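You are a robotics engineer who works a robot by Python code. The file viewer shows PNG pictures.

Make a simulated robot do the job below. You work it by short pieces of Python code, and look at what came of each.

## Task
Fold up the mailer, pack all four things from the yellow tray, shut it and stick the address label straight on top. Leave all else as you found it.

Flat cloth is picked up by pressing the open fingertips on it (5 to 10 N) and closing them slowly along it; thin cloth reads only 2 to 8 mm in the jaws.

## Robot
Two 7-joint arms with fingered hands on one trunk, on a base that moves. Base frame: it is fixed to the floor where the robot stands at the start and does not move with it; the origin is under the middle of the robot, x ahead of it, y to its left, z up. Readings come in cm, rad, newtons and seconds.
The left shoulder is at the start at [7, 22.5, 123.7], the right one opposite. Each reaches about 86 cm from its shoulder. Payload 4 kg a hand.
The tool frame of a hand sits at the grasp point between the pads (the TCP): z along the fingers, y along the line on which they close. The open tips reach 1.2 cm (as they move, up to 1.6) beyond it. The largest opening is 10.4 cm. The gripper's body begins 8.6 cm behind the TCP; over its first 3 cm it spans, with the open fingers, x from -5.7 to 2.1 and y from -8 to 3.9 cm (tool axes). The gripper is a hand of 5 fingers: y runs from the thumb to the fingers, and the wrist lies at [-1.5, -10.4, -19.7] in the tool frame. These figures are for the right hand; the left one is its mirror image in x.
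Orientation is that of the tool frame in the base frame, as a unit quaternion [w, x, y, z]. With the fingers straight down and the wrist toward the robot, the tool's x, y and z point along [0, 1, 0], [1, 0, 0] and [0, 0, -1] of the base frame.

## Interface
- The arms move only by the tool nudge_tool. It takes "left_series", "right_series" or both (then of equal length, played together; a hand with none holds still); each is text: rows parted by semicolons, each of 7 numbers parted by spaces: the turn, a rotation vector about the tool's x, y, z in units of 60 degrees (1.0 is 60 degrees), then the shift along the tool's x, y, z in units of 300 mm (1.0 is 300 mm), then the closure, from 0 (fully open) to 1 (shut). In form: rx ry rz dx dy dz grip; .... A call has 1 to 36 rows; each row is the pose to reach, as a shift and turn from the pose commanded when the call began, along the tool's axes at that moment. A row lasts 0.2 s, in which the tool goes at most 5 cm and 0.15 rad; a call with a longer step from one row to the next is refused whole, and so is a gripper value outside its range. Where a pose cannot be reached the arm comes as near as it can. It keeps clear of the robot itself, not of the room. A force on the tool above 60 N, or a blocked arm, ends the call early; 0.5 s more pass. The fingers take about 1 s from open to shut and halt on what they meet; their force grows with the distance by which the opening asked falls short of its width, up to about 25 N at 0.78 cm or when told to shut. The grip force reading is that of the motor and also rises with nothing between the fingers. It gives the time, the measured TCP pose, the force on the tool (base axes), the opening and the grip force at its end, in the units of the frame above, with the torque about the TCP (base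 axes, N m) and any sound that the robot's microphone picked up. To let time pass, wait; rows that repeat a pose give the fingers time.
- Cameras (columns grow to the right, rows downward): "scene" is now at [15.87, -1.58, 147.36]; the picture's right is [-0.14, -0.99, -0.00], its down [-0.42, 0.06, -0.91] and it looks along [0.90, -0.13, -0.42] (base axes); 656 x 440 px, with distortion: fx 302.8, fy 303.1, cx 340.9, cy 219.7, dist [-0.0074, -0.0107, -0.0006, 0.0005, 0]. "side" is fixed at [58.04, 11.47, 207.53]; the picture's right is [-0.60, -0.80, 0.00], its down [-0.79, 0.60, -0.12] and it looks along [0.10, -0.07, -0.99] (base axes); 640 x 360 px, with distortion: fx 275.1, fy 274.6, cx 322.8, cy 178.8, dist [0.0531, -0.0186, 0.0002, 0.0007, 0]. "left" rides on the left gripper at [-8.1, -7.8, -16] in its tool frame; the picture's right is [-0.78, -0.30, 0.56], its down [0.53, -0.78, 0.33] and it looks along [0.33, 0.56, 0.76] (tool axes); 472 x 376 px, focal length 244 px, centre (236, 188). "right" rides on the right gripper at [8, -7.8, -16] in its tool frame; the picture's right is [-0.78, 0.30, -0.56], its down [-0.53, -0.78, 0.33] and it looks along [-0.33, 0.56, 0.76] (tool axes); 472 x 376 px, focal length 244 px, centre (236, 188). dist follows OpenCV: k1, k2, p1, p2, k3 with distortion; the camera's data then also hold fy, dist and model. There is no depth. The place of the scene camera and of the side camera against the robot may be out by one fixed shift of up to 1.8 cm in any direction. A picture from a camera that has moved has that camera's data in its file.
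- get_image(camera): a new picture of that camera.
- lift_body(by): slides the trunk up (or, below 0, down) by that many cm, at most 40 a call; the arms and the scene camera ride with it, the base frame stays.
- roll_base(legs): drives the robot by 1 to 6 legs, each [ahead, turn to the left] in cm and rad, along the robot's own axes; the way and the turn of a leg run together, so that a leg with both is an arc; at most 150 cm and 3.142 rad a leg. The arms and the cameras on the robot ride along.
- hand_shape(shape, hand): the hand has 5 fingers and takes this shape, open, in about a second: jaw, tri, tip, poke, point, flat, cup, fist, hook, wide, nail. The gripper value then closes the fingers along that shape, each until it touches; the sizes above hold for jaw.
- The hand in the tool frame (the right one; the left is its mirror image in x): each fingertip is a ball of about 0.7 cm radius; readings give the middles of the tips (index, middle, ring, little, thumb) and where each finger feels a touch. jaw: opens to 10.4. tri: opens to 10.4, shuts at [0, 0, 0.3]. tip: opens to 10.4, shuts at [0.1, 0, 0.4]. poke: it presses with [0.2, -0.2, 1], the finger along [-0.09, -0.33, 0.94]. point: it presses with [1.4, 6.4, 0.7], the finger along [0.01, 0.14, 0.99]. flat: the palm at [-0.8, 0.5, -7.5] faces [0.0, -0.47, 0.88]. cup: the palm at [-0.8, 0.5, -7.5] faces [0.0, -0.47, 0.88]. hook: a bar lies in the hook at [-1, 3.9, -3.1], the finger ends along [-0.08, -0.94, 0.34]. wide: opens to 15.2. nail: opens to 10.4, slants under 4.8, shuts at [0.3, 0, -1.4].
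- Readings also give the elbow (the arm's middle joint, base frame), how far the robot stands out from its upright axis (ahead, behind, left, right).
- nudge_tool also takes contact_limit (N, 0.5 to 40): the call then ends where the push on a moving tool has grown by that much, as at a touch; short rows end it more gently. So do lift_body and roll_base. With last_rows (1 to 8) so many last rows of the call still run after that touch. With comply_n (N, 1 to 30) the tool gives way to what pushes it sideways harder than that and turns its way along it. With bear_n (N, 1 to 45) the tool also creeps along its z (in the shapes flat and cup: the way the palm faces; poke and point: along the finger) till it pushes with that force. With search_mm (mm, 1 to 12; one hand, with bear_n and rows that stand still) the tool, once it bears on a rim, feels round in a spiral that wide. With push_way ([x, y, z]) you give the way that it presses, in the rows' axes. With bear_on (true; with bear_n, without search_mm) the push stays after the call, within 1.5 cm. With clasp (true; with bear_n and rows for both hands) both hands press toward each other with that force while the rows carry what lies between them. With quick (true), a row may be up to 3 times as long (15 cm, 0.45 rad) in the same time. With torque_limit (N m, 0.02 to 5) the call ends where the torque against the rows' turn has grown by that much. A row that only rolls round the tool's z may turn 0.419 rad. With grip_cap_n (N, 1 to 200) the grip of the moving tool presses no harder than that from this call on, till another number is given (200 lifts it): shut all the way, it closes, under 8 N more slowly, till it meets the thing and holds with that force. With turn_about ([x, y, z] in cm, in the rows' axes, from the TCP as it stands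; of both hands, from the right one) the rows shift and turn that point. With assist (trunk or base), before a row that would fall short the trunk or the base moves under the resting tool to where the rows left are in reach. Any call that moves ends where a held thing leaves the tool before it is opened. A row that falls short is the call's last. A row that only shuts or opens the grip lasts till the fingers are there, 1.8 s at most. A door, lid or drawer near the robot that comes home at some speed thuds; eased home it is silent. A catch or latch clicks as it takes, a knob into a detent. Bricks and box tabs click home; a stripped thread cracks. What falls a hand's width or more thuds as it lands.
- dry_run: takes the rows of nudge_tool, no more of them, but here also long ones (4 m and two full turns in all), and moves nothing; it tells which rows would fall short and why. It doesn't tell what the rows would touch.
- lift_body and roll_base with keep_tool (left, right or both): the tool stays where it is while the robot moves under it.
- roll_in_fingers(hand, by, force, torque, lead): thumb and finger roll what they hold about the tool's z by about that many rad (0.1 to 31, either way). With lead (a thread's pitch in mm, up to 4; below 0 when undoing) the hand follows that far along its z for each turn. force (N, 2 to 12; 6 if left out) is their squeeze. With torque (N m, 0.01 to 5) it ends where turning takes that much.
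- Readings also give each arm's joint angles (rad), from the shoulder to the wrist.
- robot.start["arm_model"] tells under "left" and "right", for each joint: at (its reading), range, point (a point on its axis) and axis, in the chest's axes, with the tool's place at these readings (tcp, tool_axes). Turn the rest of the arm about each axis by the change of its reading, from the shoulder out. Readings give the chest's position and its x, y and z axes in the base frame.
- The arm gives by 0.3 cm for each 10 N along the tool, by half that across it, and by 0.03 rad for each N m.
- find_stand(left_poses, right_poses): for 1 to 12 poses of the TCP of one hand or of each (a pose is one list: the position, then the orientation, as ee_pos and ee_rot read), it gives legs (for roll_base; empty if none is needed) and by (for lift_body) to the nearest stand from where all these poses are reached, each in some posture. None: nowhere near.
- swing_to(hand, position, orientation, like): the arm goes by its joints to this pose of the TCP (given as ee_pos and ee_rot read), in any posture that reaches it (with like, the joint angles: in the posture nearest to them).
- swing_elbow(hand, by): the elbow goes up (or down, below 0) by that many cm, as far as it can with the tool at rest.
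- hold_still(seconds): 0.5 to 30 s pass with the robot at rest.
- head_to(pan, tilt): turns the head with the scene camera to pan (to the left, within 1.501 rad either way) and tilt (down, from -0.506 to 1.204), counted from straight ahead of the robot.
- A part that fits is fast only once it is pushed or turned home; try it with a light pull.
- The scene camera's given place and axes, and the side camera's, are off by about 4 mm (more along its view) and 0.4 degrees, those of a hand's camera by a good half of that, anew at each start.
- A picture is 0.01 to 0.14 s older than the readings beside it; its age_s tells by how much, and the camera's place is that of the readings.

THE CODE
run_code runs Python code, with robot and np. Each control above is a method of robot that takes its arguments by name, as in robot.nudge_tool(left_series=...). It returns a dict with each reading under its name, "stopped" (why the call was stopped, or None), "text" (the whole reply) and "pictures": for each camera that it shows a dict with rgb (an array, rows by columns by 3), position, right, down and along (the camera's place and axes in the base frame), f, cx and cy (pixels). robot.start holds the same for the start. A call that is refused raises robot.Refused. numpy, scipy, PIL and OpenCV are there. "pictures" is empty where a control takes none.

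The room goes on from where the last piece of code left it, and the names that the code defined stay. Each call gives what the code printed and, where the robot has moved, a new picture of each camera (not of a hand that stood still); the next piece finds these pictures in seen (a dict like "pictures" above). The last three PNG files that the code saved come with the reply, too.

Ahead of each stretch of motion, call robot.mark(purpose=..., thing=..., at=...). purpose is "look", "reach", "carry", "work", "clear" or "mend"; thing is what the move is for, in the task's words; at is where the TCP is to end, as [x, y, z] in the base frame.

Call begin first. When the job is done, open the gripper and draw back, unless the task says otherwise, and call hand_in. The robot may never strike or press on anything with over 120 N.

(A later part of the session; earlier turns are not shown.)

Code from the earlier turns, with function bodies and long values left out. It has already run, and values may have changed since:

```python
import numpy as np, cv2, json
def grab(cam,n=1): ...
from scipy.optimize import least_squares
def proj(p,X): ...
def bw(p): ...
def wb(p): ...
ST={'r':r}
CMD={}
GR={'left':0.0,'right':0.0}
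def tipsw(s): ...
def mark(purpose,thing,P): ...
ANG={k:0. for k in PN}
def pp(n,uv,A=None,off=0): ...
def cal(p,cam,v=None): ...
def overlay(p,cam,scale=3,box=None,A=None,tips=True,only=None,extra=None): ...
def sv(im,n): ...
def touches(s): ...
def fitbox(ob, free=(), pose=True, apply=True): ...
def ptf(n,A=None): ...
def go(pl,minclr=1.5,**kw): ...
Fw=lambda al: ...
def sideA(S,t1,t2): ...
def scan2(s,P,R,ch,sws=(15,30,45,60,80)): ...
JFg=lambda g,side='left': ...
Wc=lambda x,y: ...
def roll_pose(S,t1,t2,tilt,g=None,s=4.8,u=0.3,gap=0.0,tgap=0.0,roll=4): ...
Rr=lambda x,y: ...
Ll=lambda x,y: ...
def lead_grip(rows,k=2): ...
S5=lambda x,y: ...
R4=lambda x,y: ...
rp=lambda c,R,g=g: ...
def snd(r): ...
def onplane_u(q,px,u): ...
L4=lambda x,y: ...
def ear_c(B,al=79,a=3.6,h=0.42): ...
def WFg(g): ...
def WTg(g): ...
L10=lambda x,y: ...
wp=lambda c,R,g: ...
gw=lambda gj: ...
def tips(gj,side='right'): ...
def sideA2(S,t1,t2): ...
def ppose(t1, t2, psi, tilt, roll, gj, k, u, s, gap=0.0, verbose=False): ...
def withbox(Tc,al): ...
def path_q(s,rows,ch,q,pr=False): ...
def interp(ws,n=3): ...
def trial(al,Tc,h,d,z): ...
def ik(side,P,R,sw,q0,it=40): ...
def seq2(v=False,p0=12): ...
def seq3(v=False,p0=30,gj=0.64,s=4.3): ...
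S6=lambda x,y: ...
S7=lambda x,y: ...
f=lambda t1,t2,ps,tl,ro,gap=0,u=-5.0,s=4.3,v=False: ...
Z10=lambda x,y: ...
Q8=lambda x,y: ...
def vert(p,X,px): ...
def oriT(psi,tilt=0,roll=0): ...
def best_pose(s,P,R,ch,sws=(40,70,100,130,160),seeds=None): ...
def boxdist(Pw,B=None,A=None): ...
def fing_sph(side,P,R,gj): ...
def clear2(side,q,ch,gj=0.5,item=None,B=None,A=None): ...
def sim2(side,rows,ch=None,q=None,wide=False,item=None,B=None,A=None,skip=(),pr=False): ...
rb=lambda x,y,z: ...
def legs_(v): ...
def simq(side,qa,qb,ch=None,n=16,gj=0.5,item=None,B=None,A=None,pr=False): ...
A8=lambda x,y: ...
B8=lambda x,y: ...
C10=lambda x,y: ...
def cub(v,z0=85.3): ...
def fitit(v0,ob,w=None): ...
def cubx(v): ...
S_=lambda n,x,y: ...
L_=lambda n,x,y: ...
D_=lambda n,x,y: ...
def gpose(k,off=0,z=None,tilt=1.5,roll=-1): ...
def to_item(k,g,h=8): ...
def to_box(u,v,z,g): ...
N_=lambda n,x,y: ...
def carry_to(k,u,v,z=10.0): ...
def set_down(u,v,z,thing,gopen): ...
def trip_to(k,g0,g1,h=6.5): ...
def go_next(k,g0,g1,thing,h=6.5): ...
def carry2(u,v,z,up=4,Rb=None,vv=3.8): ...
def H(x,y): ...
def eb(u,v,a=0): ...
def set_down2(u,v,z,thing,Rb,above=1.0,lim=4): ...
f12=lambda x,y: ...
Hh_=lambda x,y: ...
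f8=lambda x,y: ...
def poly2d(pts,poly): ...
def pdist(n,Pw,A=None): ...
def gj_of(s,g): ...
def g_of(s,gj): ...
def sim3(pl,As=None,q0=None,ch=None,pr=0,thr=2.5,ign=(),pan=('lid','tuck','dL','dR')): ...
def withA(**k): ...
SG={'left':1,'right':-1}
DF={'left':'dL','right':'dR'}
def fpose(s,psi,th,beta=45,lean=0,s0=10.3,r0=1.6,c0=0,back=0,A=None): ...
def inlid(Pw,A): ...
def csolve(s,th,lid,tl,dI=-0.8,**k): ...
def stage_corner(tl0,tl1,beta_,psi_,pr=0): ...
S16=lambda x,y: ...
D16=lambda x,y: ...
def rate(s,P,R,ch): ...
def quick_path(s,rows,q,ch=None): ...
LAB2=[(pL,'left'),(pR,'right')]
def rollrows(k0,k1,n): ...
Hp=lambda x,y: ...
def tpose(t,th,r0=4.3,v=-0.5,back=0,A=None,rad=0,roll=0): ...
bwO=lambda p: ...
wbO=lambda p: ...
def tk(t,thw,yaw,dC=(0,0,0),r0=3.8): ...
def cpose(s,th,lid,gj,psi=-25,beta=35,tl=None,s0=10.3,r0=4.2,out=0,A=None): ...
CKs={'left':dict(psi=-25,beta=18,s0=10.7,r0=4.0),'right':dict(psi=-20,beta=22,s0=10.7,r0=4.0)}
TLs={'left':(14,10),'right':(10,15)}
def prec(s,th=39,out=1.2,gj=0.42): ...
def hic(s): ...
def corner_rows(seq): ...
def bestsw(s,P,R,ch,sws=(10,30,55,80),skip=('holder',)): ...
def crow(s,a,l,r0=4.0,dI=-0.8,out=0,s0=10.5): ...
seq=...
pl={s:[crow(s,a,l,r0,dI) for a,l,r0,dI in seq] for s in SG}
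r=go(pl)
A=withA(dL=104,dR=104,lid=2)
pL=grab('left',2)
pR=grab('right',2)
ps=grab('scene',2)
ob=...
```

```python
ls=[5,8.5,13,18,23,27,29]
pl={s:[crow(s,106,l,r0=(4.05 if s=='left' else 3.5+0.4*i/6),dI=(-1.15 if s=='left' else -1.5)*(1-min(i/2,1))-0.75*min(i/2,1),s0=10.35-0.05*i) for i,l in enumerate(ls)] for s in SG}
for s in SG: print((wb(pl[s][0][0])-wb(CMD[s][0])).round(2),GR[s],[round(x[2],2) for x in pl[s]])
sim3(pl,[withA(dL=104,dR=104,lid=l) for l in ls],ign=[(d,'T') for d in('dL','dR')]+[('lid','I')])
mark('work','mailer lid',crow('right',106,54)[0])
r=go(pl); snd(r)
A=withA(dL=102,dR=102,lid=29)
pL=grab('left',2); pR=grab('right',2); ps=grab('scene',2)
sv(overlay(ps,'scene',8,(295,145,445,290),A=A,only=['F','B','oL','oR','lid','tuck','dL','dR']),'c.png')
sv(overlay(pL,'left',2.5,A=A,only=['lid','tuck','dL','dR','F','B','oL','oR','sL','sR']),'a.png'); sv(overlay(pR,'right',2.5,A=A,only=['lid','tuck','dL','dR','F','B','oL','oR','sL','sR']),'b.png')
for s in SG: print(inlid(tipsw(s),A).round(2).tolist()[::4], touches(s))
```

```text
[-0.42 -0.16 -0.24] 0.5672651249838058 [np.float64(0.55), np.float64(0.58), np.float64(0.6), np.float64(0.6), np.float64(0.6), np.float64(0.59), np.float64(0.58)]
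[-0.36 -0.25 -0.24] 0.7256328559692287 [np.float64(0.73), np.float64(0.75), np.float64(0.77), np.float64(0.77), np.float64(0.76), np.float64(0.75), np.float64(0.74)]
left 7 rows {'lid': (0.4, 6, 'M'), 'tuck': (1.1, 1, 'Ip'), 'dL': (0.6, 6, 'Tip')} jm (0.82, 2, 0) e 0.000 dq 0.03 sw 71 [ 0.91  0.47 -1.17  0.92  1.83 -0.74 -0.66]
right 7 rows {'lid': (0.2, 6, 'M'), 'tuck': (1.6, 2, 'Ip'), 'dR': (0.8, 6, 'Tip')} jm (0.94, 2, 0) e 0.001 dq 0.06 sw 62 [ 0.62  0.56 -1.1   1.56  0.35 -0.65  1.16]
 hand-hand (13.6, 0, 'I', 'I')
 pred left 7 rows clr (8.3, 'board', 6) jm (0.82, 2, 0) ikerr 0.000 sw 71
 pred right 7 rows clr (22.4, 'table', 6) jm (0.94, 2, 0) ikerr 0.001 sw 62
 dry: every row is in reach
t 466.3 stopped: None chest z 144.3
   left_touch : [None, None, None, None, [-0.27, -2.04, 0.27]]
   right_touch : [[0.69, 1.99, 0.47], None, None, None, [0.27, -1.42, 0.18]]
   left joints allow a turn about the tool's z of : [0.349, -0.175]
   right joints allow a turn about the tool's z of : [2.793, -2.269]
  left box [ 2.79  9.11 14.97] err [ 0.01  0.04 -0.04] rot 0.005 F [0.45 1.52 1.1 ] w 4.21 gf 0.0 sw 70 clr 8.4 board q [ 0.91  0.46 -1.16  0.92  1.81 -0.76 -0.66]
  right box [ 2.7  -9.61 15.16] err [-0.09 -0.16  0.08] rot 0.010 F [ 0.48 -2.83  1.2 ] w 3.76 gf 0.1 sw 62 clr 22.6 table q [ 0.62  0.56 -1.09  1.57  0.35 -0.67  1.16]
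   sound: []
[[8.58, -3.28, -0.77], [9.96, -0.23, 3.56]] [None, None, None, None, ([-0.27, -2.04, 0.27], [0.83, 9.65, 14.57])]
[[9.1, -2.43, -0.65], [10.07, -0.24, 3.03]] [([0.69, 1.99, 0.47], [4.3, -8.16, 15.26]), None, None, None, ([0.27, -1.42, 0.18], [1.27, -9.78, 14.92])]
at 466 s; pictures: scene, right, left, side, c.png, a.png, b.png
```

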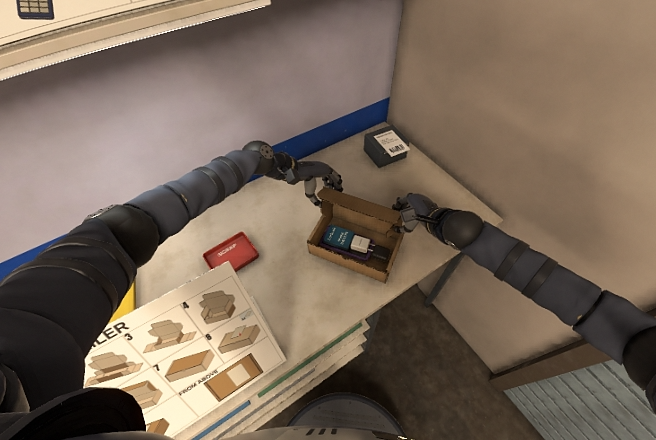

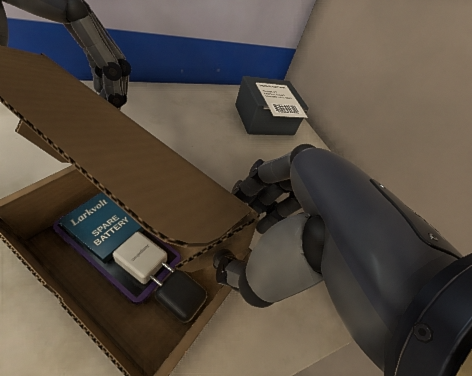

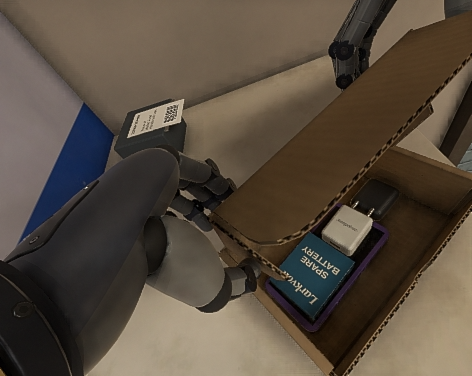

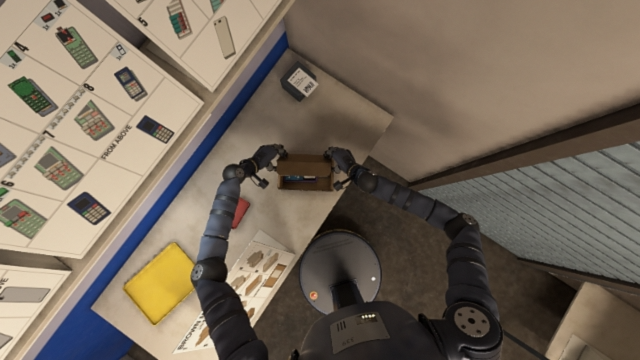

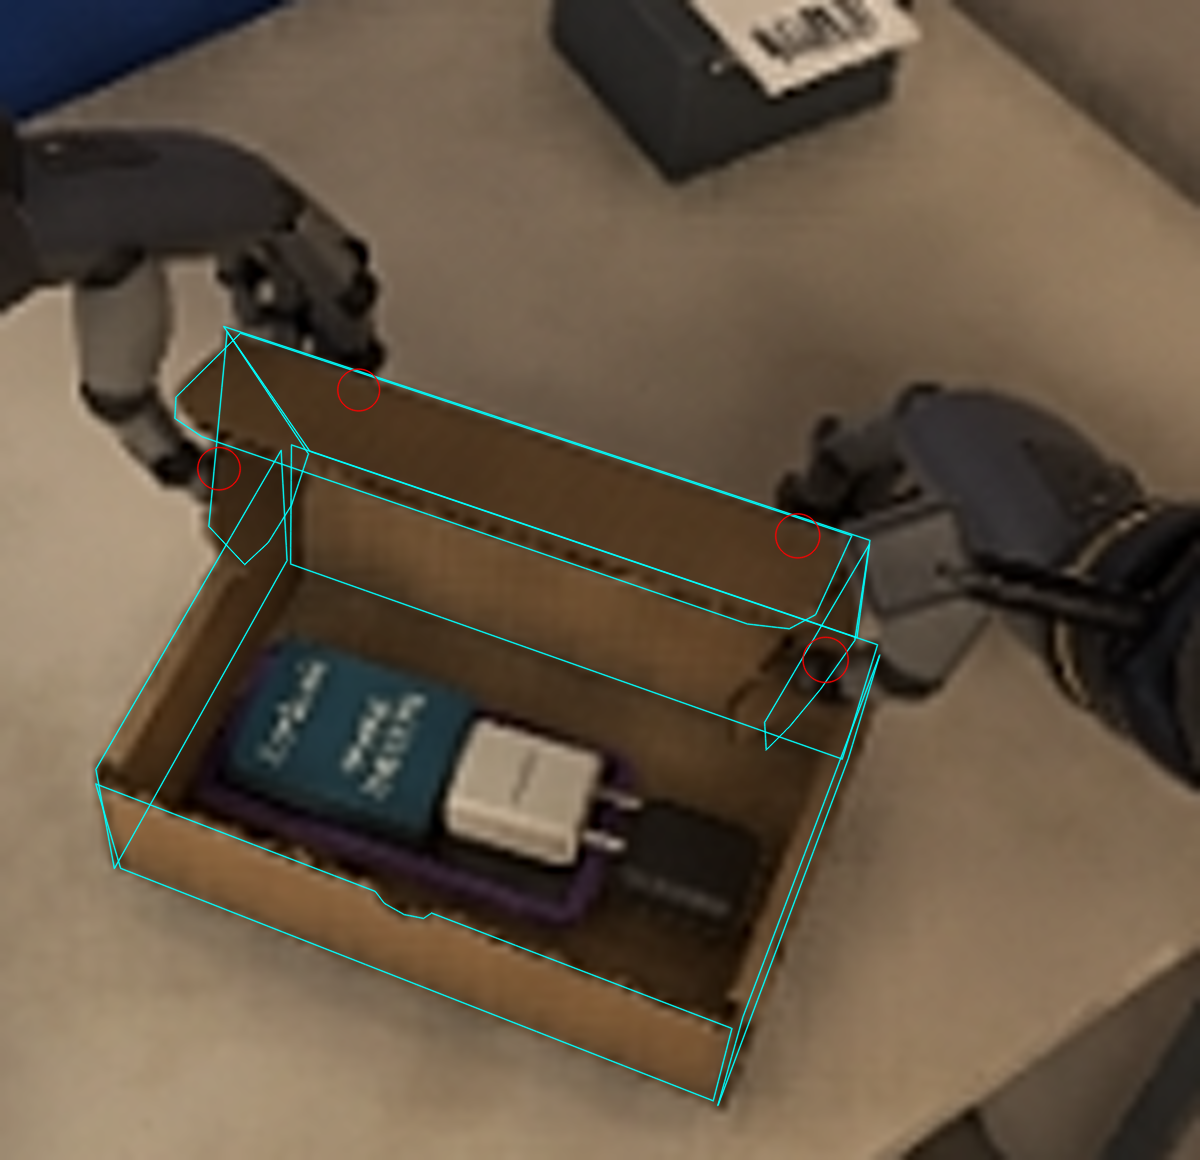

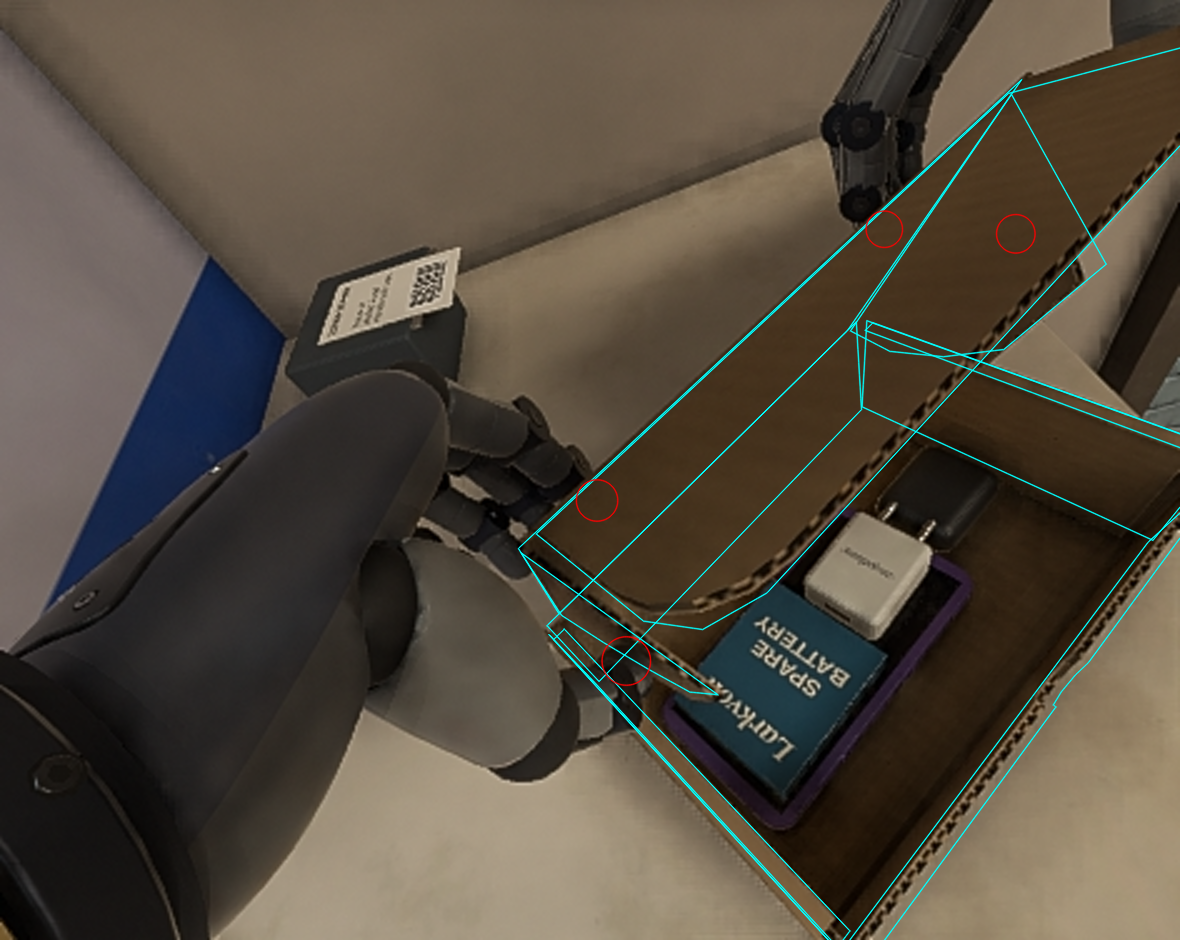

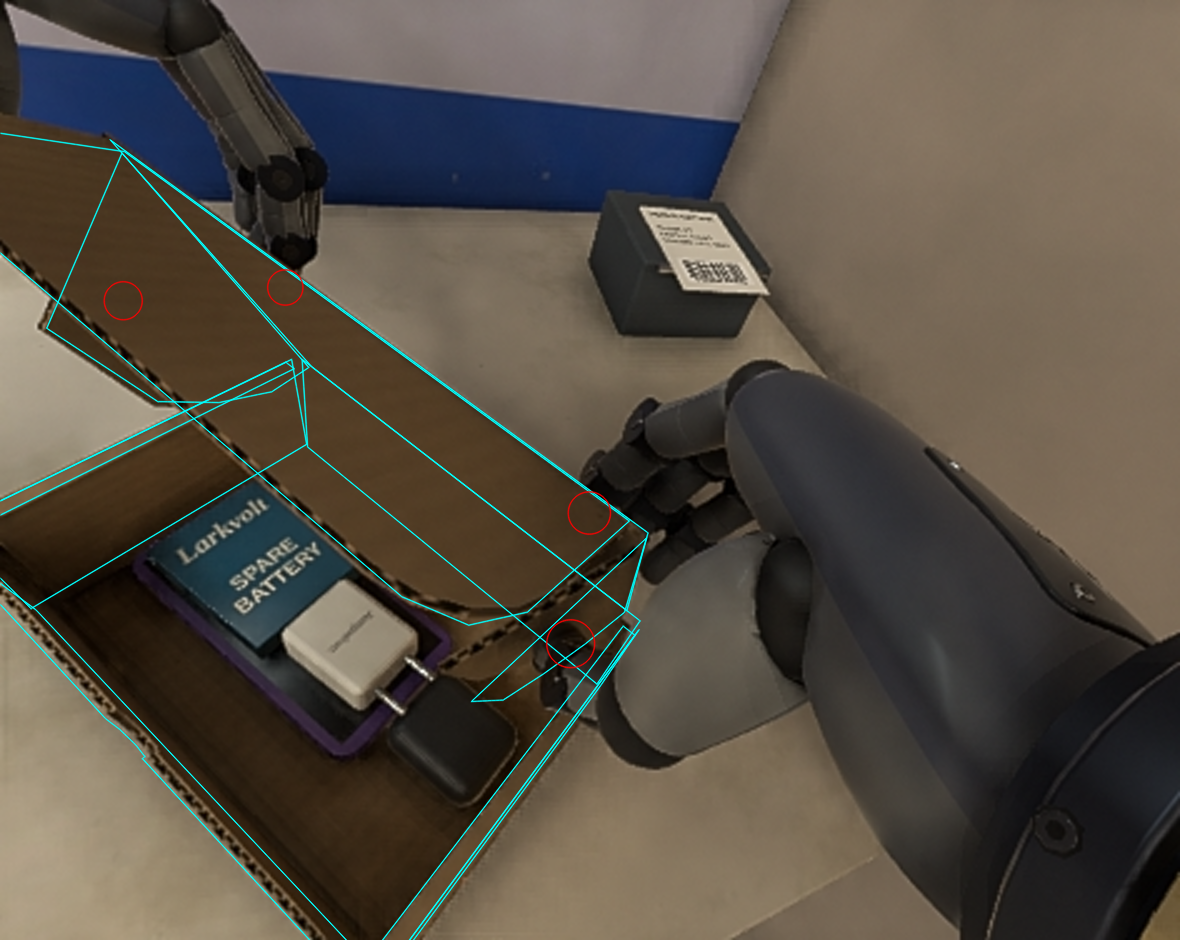

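```python
ls=[31,35,40,45,50,53.5,55]
pl={s:[crow(s,(105 if s=='left' else 105-0.6*i),l,r0=4.0,dI=-0.75,s0=10.05+0.05*i) for i,l in enumerate(ls)] for s in SG}
sim3(pl,[withA(dL=104,dR=104,lid=l) for l in ls],ign=[(d,'T') for d in('dL','dR')]+[('lid','I')])
r=go(pl); snd(r)
A=withA(dL=102,dR=102,lid=55)
pL=grab('left',2); pR=grab('right',2); ps=grab('scene',2)
sv(overlay(ps,'scene',8,(295,145,445,290),A=A,only=['F','B','oL','oR','lid','tuck','dL','dR']),'c.png')
sv(overlay(pL,'left',2.5,A=A,only=['lid','tuck','dL','dR','F','B','oL','oR','sL','sR']),'a.png'); sv(overlay(pR,'right',2.5,A=A,only=['lid','tuck','dL','dR','F','B','oL','oR','sL','sR']),'b.png')
for s in SG: print(inlid(tipsw(s),A).round(2).tolist(), touches(s))
```

```text
left 7 rows {'board': (5.5, 6, 'fa1'), 'walls': (2.7, 6, 'R'), 'lid': (-0.2, 6, 'M'), 'tuck': (1.4, 0, 'thenar'), 'dL': (0.4, 5, 'Tip')} jm (0.71, 4, 6) e 0.001 dq 0.05 sw 68 [ 0.86  0.39 -1.1   0.75  1.91 -0.83 -0.81]
right 7 rows {'walls': (2.7, 6, 'T'), 'lid': (-0.3, 5, 'M'), 'tuck': (1.9, 0, 'thenar'), 'dR': (-0.0, 6, 'R')} jm (0.94, 2, 5) e 0.001 dq 0.04 sw 59 [ 0.49  0.54 -1.06  1.5   0.22 -0.49  1.2 ]
 hand-hand (13.0, 6, 'I', 'I')
 pred left 7 rows clr (5.5, 'board', 6) jm (0.71, 4, 6) ikerr 0.001 sw 68
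 pred right 7 rows clr (17.8, 'table', 6) jm (0.94, 2, 5) ikerr 0.001 sw 59
 dry: every row is in reach
t 468.2 stopped: None chest z 144.31
   left_touch : [[-0.58, 3.43, 0.75], [1.47, 3.72, 1.1], None, None, [-0.55, -3.95, 0.5]]
   right_touch : [[0.67, 2.94, 0.84], [-1.36, 3.37, 1.11], [-2.8, 2.92, 0.37], None, [0.49, -3.14, 0.56]]
   left joints allow a turn about the tool's z of : [0.175, -0.349]
   right joints allow a turn about the tool's z of : [3.142, -2.269]
  left box [ 1.08  8.86 11.06] err [0.2  0.06 0.07] rot 0.002 F [0.59 1.5  1.7 ] w 6.3 gf 4.7 sw 67 clr 5.5 board q [ 0.85  0.39 -1.09  0.75  1.9  -0.83 -0.81]
  right box [ 0.45 -9.36 11.38] err [-0.09  0.17  0.15] rot 0.010 F [ 2.28 -0.6   3.3 ] w 5.49 gf 5.0 sw 59 clr 18.2 table q [ 0.49  0.54 -1.05  1.51  0.23 -0.51  1.19]
   sound: []
[[5.64, -3.95, -0.94], [4.53, -2.64, -0.98], [4.03, -1.04, -1.0], [3.62, 0.71, -1.92], [10.47, -0.15, 4.18]] [([-0.58, 3.43, 0.75], [3.86, 6.63, 10.92]), ([1.47, 3.72, 1.1], [4.94, 8.02, 9.78]), None, None, ([-0.55, -3.95, 0.5], [-2.76, 9.88, 10.49])]
[[6.77, -3.0, -0.9], [5.56, -1.66, -0.82], [5.09, -0.17, -0.72], [4.85, 1.75, -1.19], [10.56, -0.16, 4.14]] [([0.67, 2.94, 0.84], [2.9, -7.42, 11.44]), ([-1.36, 3.37, 1.11], [4.06, -8.78, 10.35]), ([-2.8, 2.92, 0.37], [4.2, -10.46, 10.27]), None, ([0.49, -3.14, 0.56], [-2.65, -9.76, 10.59])]
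at 469 s; pictures: scene, right, left, side, c.png, a.png, b.png
```

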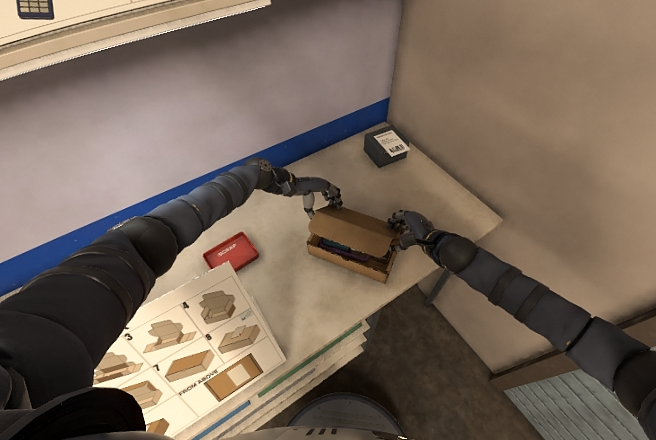

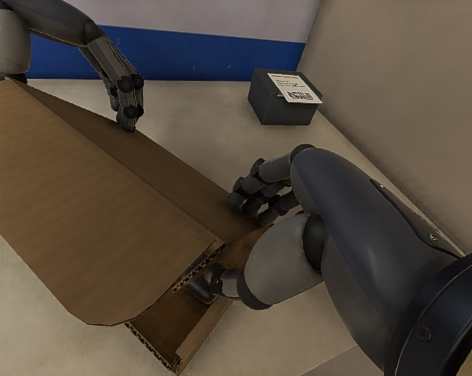

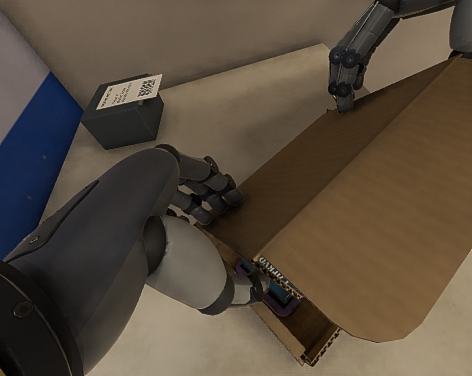

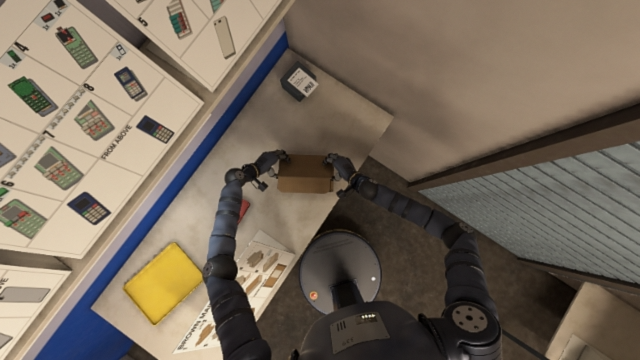

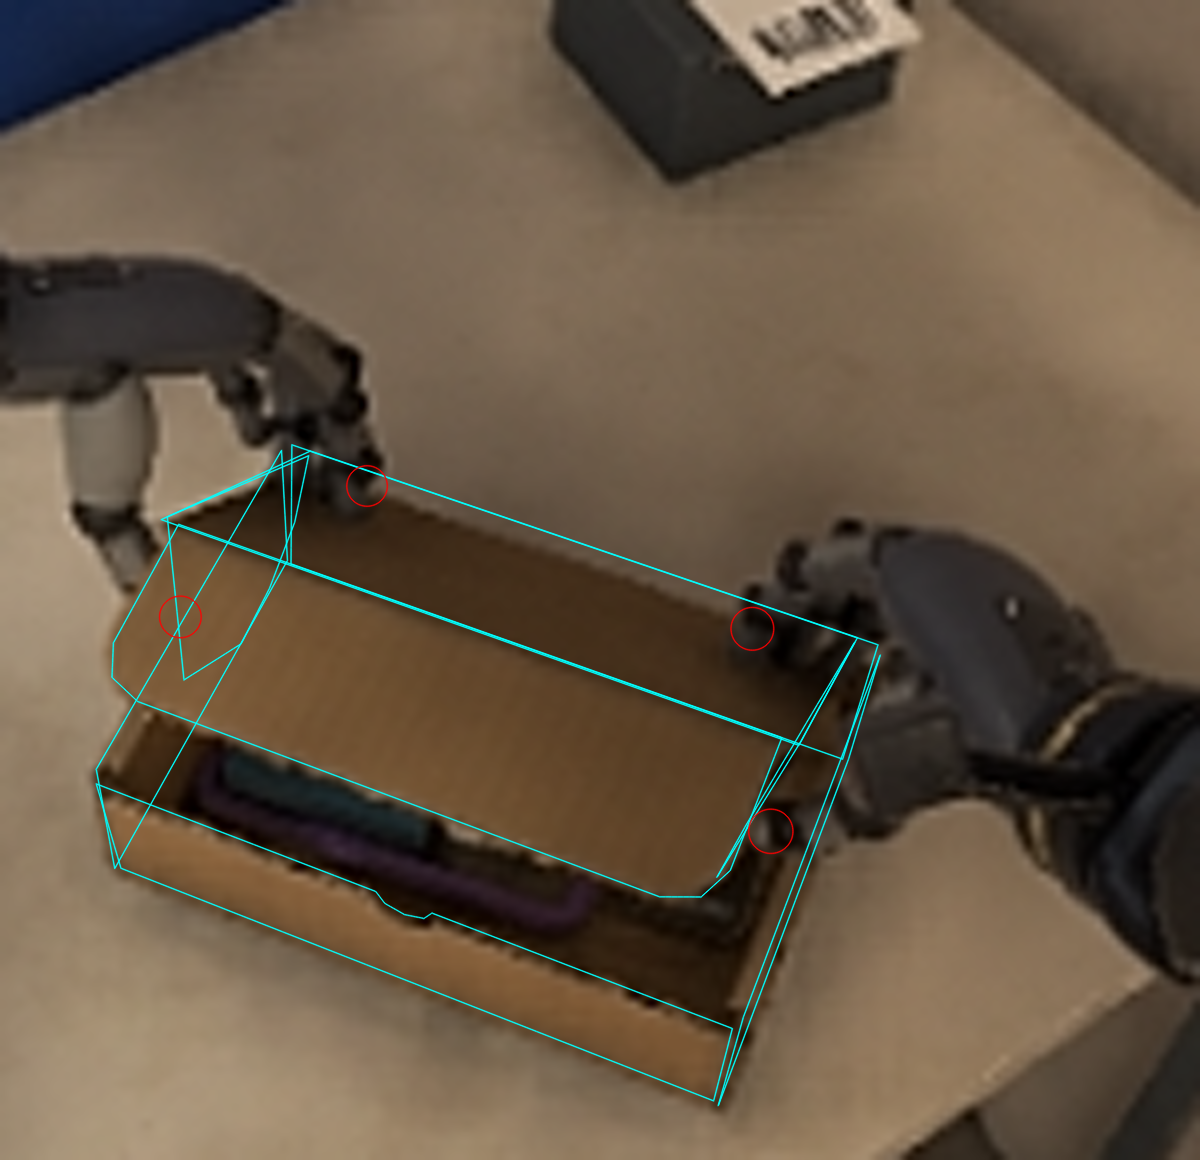

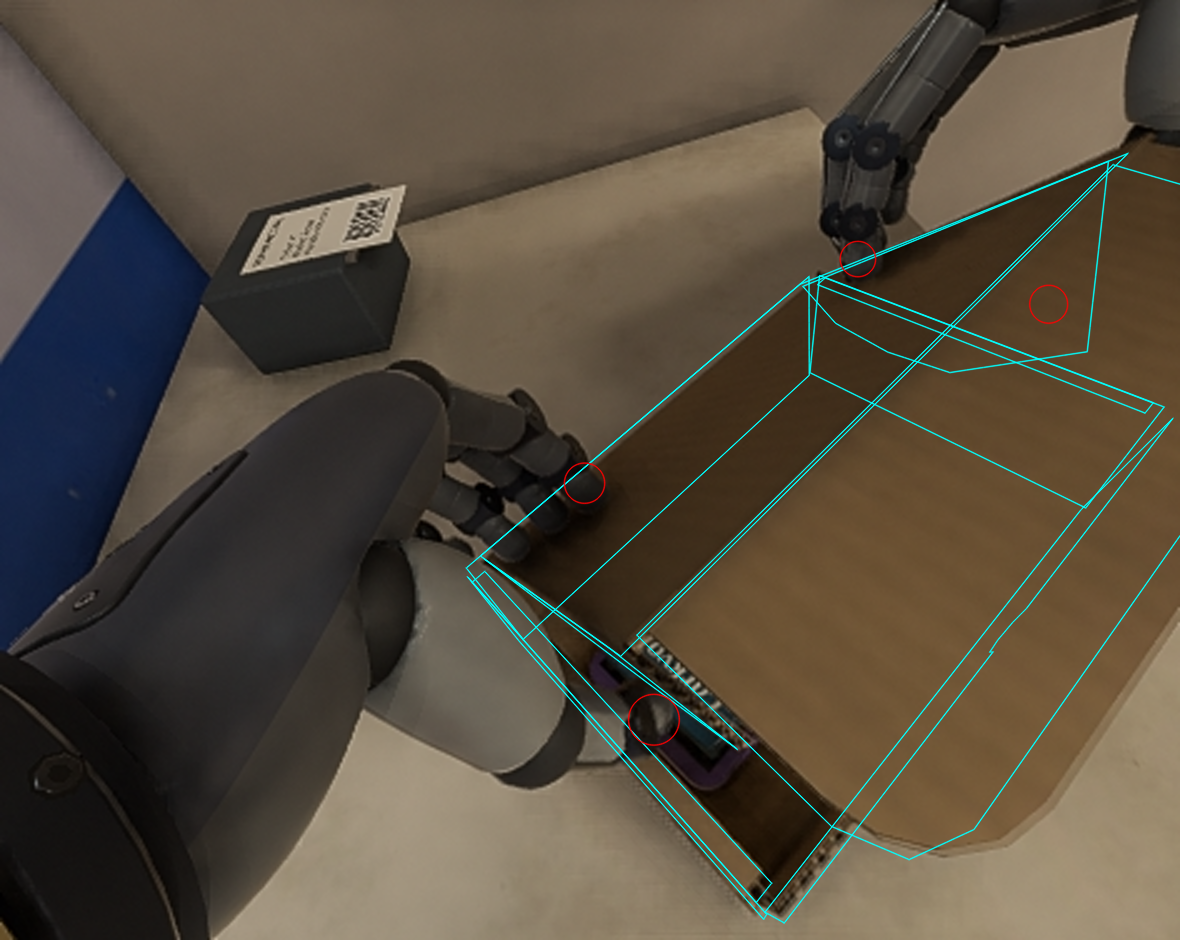

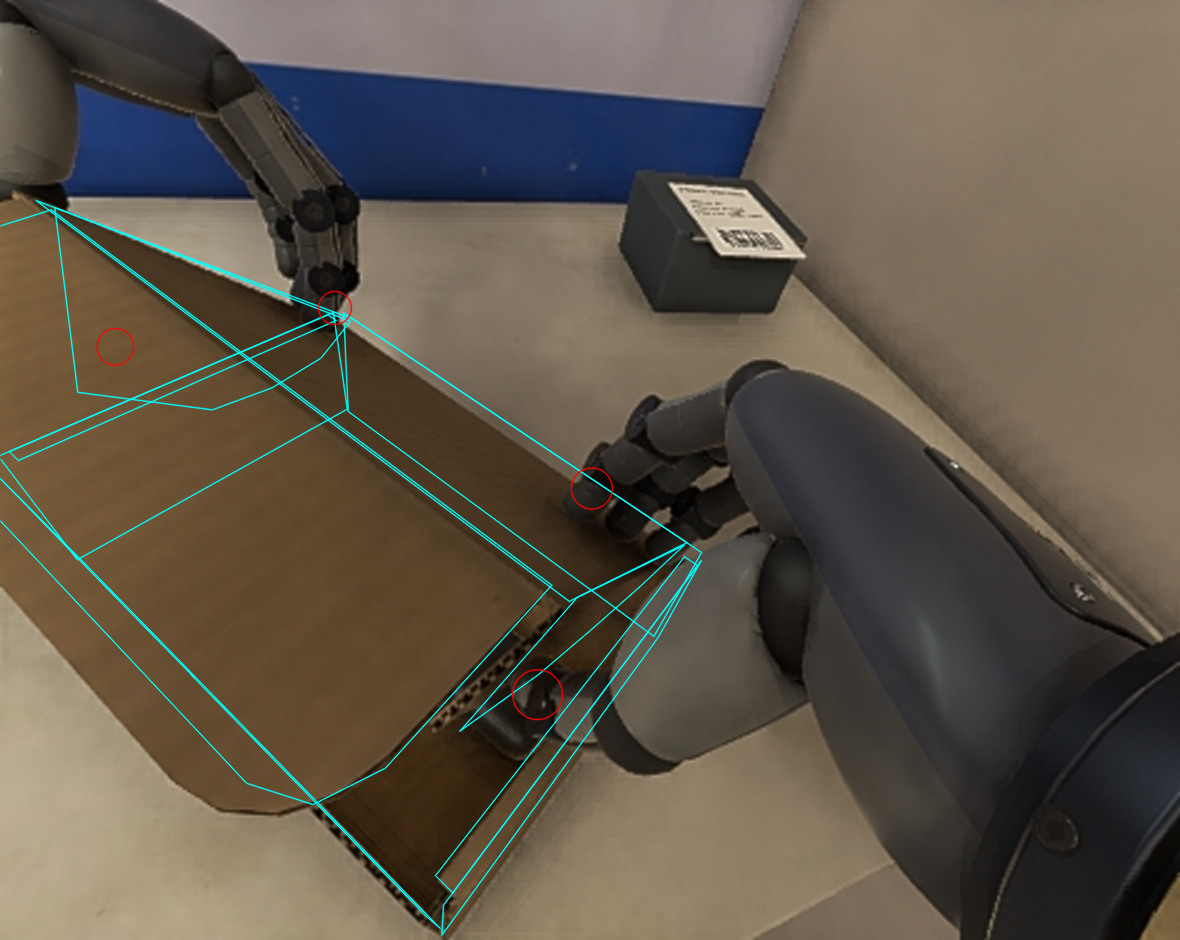

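```python
ANG.update(dL=103,dR=105,lid=50,B=90,tuck=40)
ob=[(ps,'scene','base',(-7.4,11.5),A8(115,868)),(ps,'scene','base',(-7.4,-11.5),A8(725,1103)),(ps,'scene','F',(-14.2,11.3),A8(103,790)),(ps,'scene','F',(-14.2,-11.3),A8(742,1028)),
(pL,'left','lid',(28.5,10.55),Hp(622,650)),(pL,'left','lid',(28.5,-10.55),Hp(1135,130)),(pL,'left','lid',(14.25,-10.55),Hp(810,285)),(pL,'left','F',(-14.2,11.3),Hp(775,918)),(pL,'left','dL',(26,16.45),Hp(752,745)),(pL,'left','tuck',(34.55,8.4),Hp(1045,805)),
(pR,'right','lid',(28.5,10.55),Hp(22,195)),(pR,'right','lid',(28.5,-10.55),Hp(565,607)),(pR,'right','dR',(26,-16.45),Hp(432,728)),(pR,'right','F',(-14.2,-11.3),Hp(432,930)),(pR,'right','lid',(14.25,10.55),Hp(337,322)),(pR,'right','tuck',(34.55,-8.4),Hp(175,778))]
fitbox(ob,free=('B','lid','dL','dR','tuck','F'))
for s in SG: print(inlid(tipsw(s),ANG).round(2).tolist())
sv(overlay(ps,'scene',8,(295,145,445,290),only=['F','B','oL','oR','lid','tuck','dL','dR']),'c.png')
sv(overlay(pL,'left',2.5,only=['lid','tuck','dL','dR','F','B','oL','oR','sL','sR']),'a.png'); sv(overlay(pR,'right',2.5,only=['lid','tuck','dL','dR','F','B','oL','oR','sL','sR']),'b.png')
```

```text
centre [75.97  7.91] T [ 74.46 -17.06] ang T -58.09 shift [-0.1  -0.23] {'B': np.float64(91.8), 'lid': np.float64(45.4), 'dL': np.float64(103.4), 'dR': np.float64(107.5), 'tuck': np.float64(31.9), 'F': np.float64(85.3)} res [[0.7, -0.2], [-0.4, 0.5], [-0.2, -0.6], [-0.9, 0.7], [5.6, -0.1], [8.6, 3.1], [3.5, 1.5], [5.1, -1.2], [4.2, 0.7], [-1.8, 0.8], [-0.5, -1.7], [0.1, 1.1], [0.3, -0.2], [-2.4, -2.1], [2.8, 2.5], [8.6, -6.9]]
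[[5.05, -3.69, -1.2], [3.95, -2.38, -1.3], [3.46, -0.77, -1.33], [3.11, 0.99, -2.27], [9.63, 0.06, 4.18]]
[[6.1, -3.26, -1.17], [4.89, -1.92, -1.17], [4.4, -0.43, -1.1], [4.17, 1.48, -1.59], [9.62, -0.37, 4.04]]
at 469 s; pictures: c.png, a.png, b.png
```

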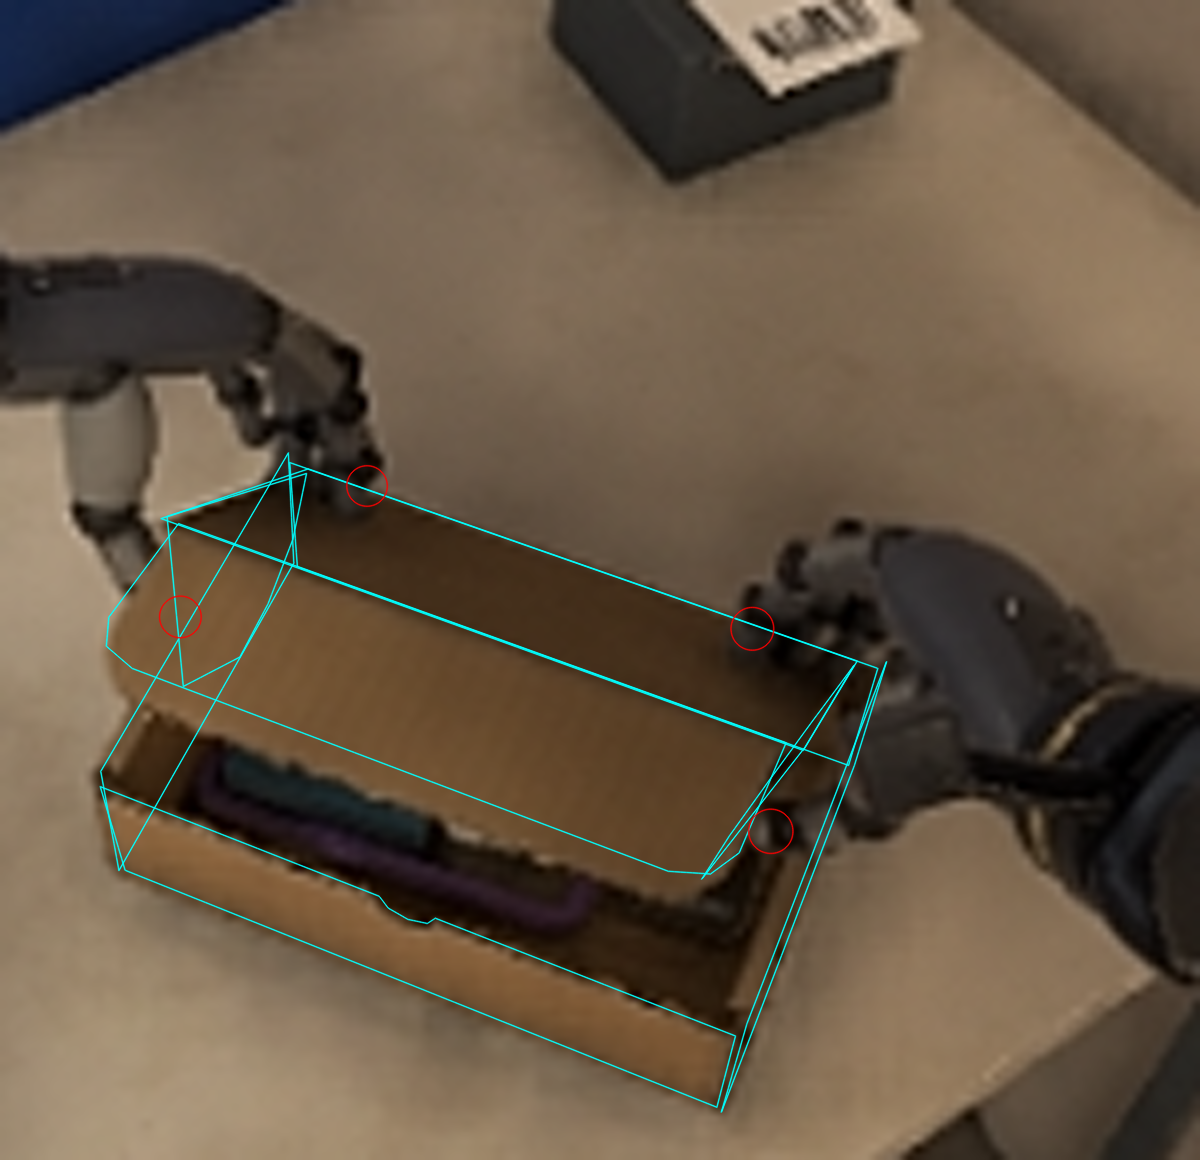

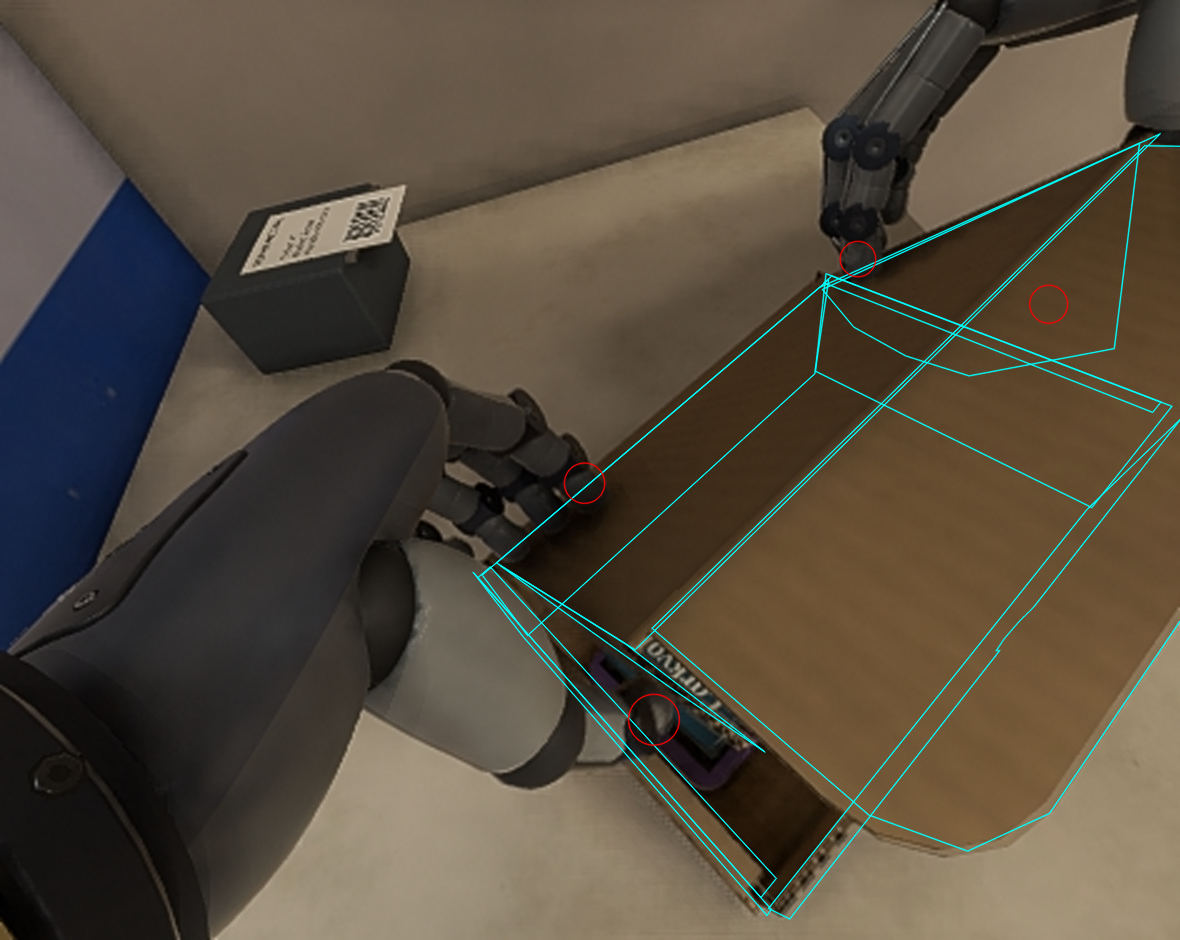

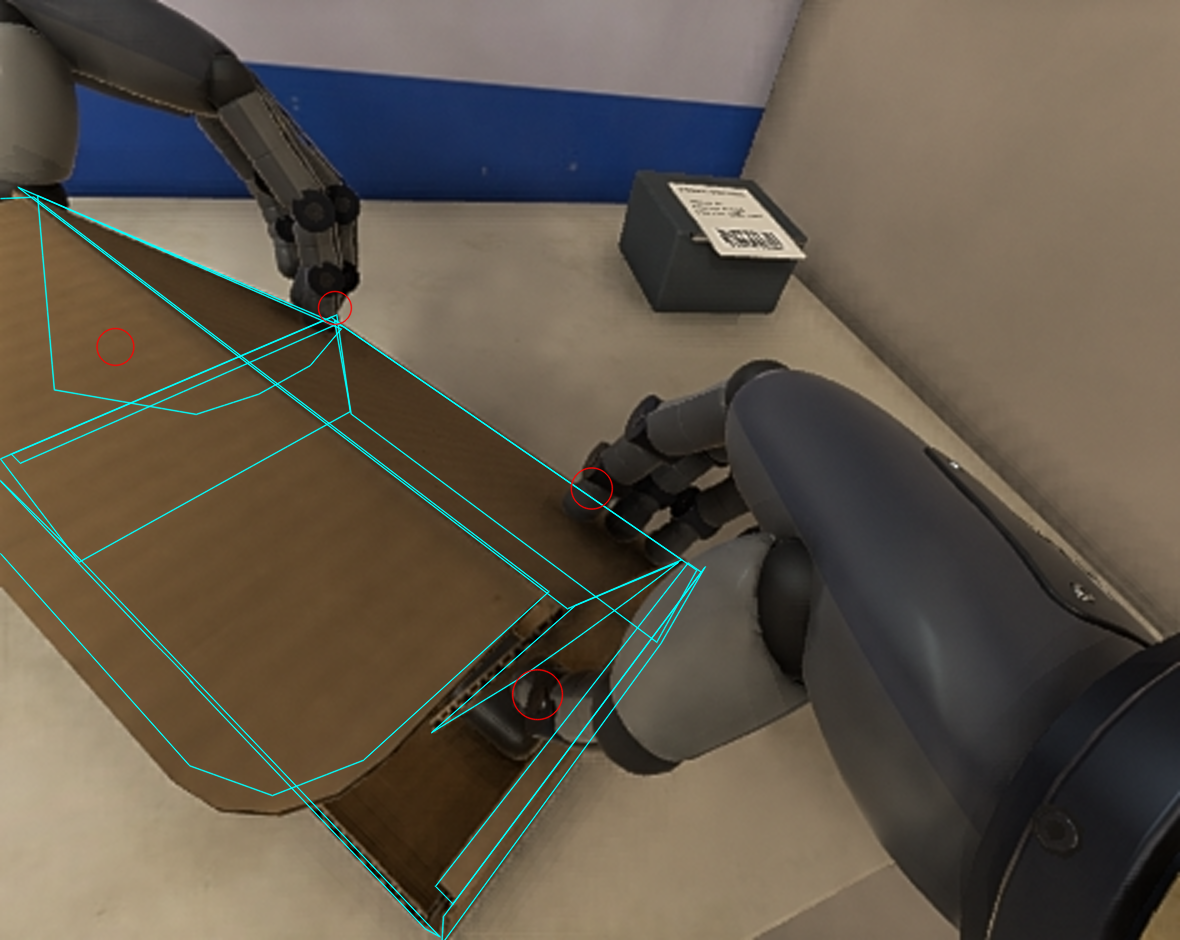

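```python
def fitline(obs,x0):
    def f(x):
        r=[]
        for p_,cam,px in obs:
            q_=cal(p_,cam); V=np.linspace(-11,11,45); L=proj(q_,bw(np.c_[np.full(45,x[0]),V,np.full(45,x[1])])); d=np.linalg.norm(L-px,axis=1); i=int(np.clip(d.argmin(),1,43))
            t=L[i+1]-L[i-1]; t/=np.linalg.norm(t); e=px-L[i]; r.append(t[0]*e[1]-t[1]*e[0])
        return np.array(r)
    s_=least_squares(f,x0,diff_step=1e-3); return s_.x.round(2),s_.fun.round(1)
E=fitline([(ps,'scene',A8(160,712)),(ps,'scene',A8(660,895)),(pL,'left',Hp(1045,805)),(pL,'left',Hp(1180,605)),(pR,'right',Hp(175,778)),(pR,'right',Hp(2,587))],[-9,16]); print('edge',E)
Cc=fitline([(ps,'scene',A8(200,530)),(ps,'scene',A8(780,738)),(pL,'left',Hp(640,628)),(pL,'left',Hp(1100,165)),(pR,'right',Hp(540,585)),(pR,'right',Hp(60,215))],[-3,16]); print('crease',Cc)
Hn=fitline([(ps,'scene',A8(400,495)),(ps,'scene',A8(730,612)),(pL,'left',Hp(620,443)),(pL,'left',Hp(800,290)),(pR,'right',Hp(360,337)),(pR,'right',Hp(550,472))],[7,7]); print('hinge',Hn)
for n,uv in[('tuck',(34.55,0)),('tuck',(28.35,0)),('lid',(14.25,0)),('F',(-14.2,0))]: print(n,pp(n,uv)[0].round(2))
print(np.linalg.norm(E[0]-Cc[0]),np.linalg.norm(Hn[0]-Cc[0]))
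for s in SG: print([x[1] for x in touches(s) if x])
```

```text
edge (array([-9.5 , 15.73]), array([ 1. ,  2. ,  0.5,  1. , -0.1, -2. ]))
crease (array([-2.26, 14.95]), array([ 0.5,  0.6, -2. ,  3.1, -0.6,  0.3]))
hinge (array([12.98, -0.36]), array([-1. , -1.2,  0.6,  0.8,  0.6, -0.7]))
tuck [-9.26  0.   17.69]
tuck [-3.17  0.   16.52]
lid [7.18 0.   6.95]
F [-7.96  0.    6.88]
7.281895357666162 21.602168872592397
[[3.9, 6.89, 10.92], [4.97, 8.29, 9.78], [-2.74, 10.09, 10.49]]
[[3.05, -7.17, 11.44], [4.22, -8.52, 10.35], [4.37, -10.19, 10.27], [-2.49, -9.55, 10.59]]
at 469 s; pictures: none, as the robot has not moved
```

```python
pd=grab('side',4)
sv(overlay(pd,'side',14,(266,140,346,210),only=['F','B','lid','tuck']),'a.png')
```

```text
at 469 s; pictures: a.png
```

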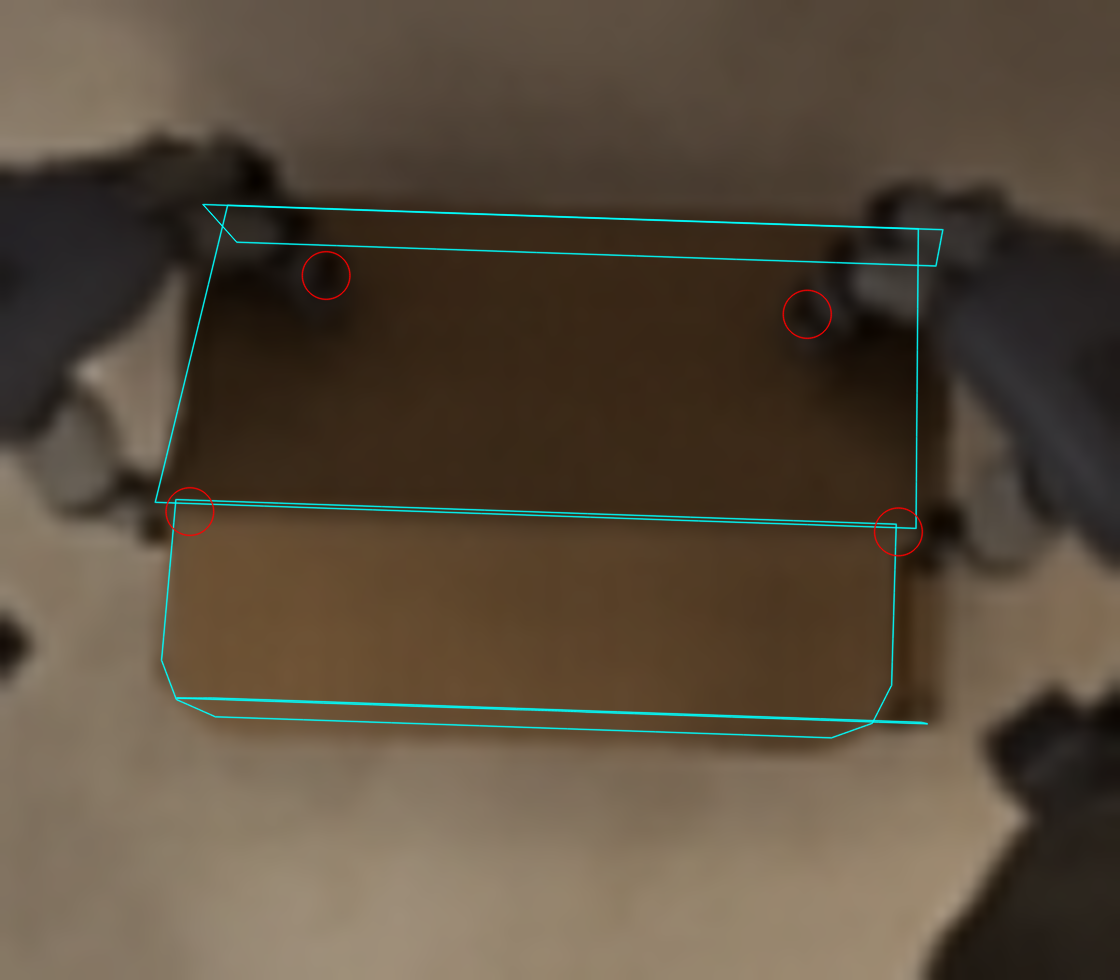

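```python
D14=lambda x,y: np.array([(x+0.5)/14-0.5+266,(y+0.5)/14-0.5+140])
E=fitline([(ps,'scene',A8(160,712)),(ps,'scene',A8(660,895)),(pL,'left',Hp(1045,805)),(pL,'left',Hp(1180,605)),(pR,'right',Hp(175,778)),(pR,'right',Hp(2,587))]+[(pd,'side',D14(230,738)),(pd,'side',D14(820,757))]*3,[-9,16]); print('edge',E)
Cc=fitline([(ps,'scene',A8(200,530)),(ps,'scene',A8(780,738)),(pL,'left',Hp(640,628)),(pL,'left',Hp(1100,165)),(pR,'right',Hp(540,585)),(pR,'right',Hp(60,215))]+[(pd,'side',D14(200,507)),(pd,'side',D14(880,532))]*3,[-3,16]); print('crease',Cc)
Hn=fitline([(ps,'scene',A8(400,495)),(ps,'scene',A8(730,612)),(pL,'left',Hp(620,443)),(pL,'left',Hp(800,290)),(pR,'right',Hp(360,337)),(pR,'right',Hp(550,472))]+[(pd,'side',D14(350,198)),(pd,'side',D14(850,217))]*3,[7,7]); print('hinge',Hn)
print(np.linalg.norm(E[0]-Cc[0]),np.linalg.norm(Hn[0]-Cc[0]))
```

```text
edge (array([-9.51, 15.69]), array([ 1.1,  2.1,  0.4,  1. ,  0. , -1.8, -0.5, -0.4, -0.5, -0.4, -0.5, -0.4]))
crease (array([-2.81, 16.05]), array([-0.1,  0.1, -0.2,  4.4, -1.7, -0.4, -1.3, -1.4, -1.3, -1.4, -1.3, -1.4]))
hinge (array([7.72, 6.57]), array([-0.1, -0.3,  2.2,  2.2, -1.1, -2.6, -0.3, -0.4, -0.3, -0.4, -0.3, -0.4]))
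6.70966467120377 14.168673191234245
at 469 s; pictures: none, as the robot has not moved
```

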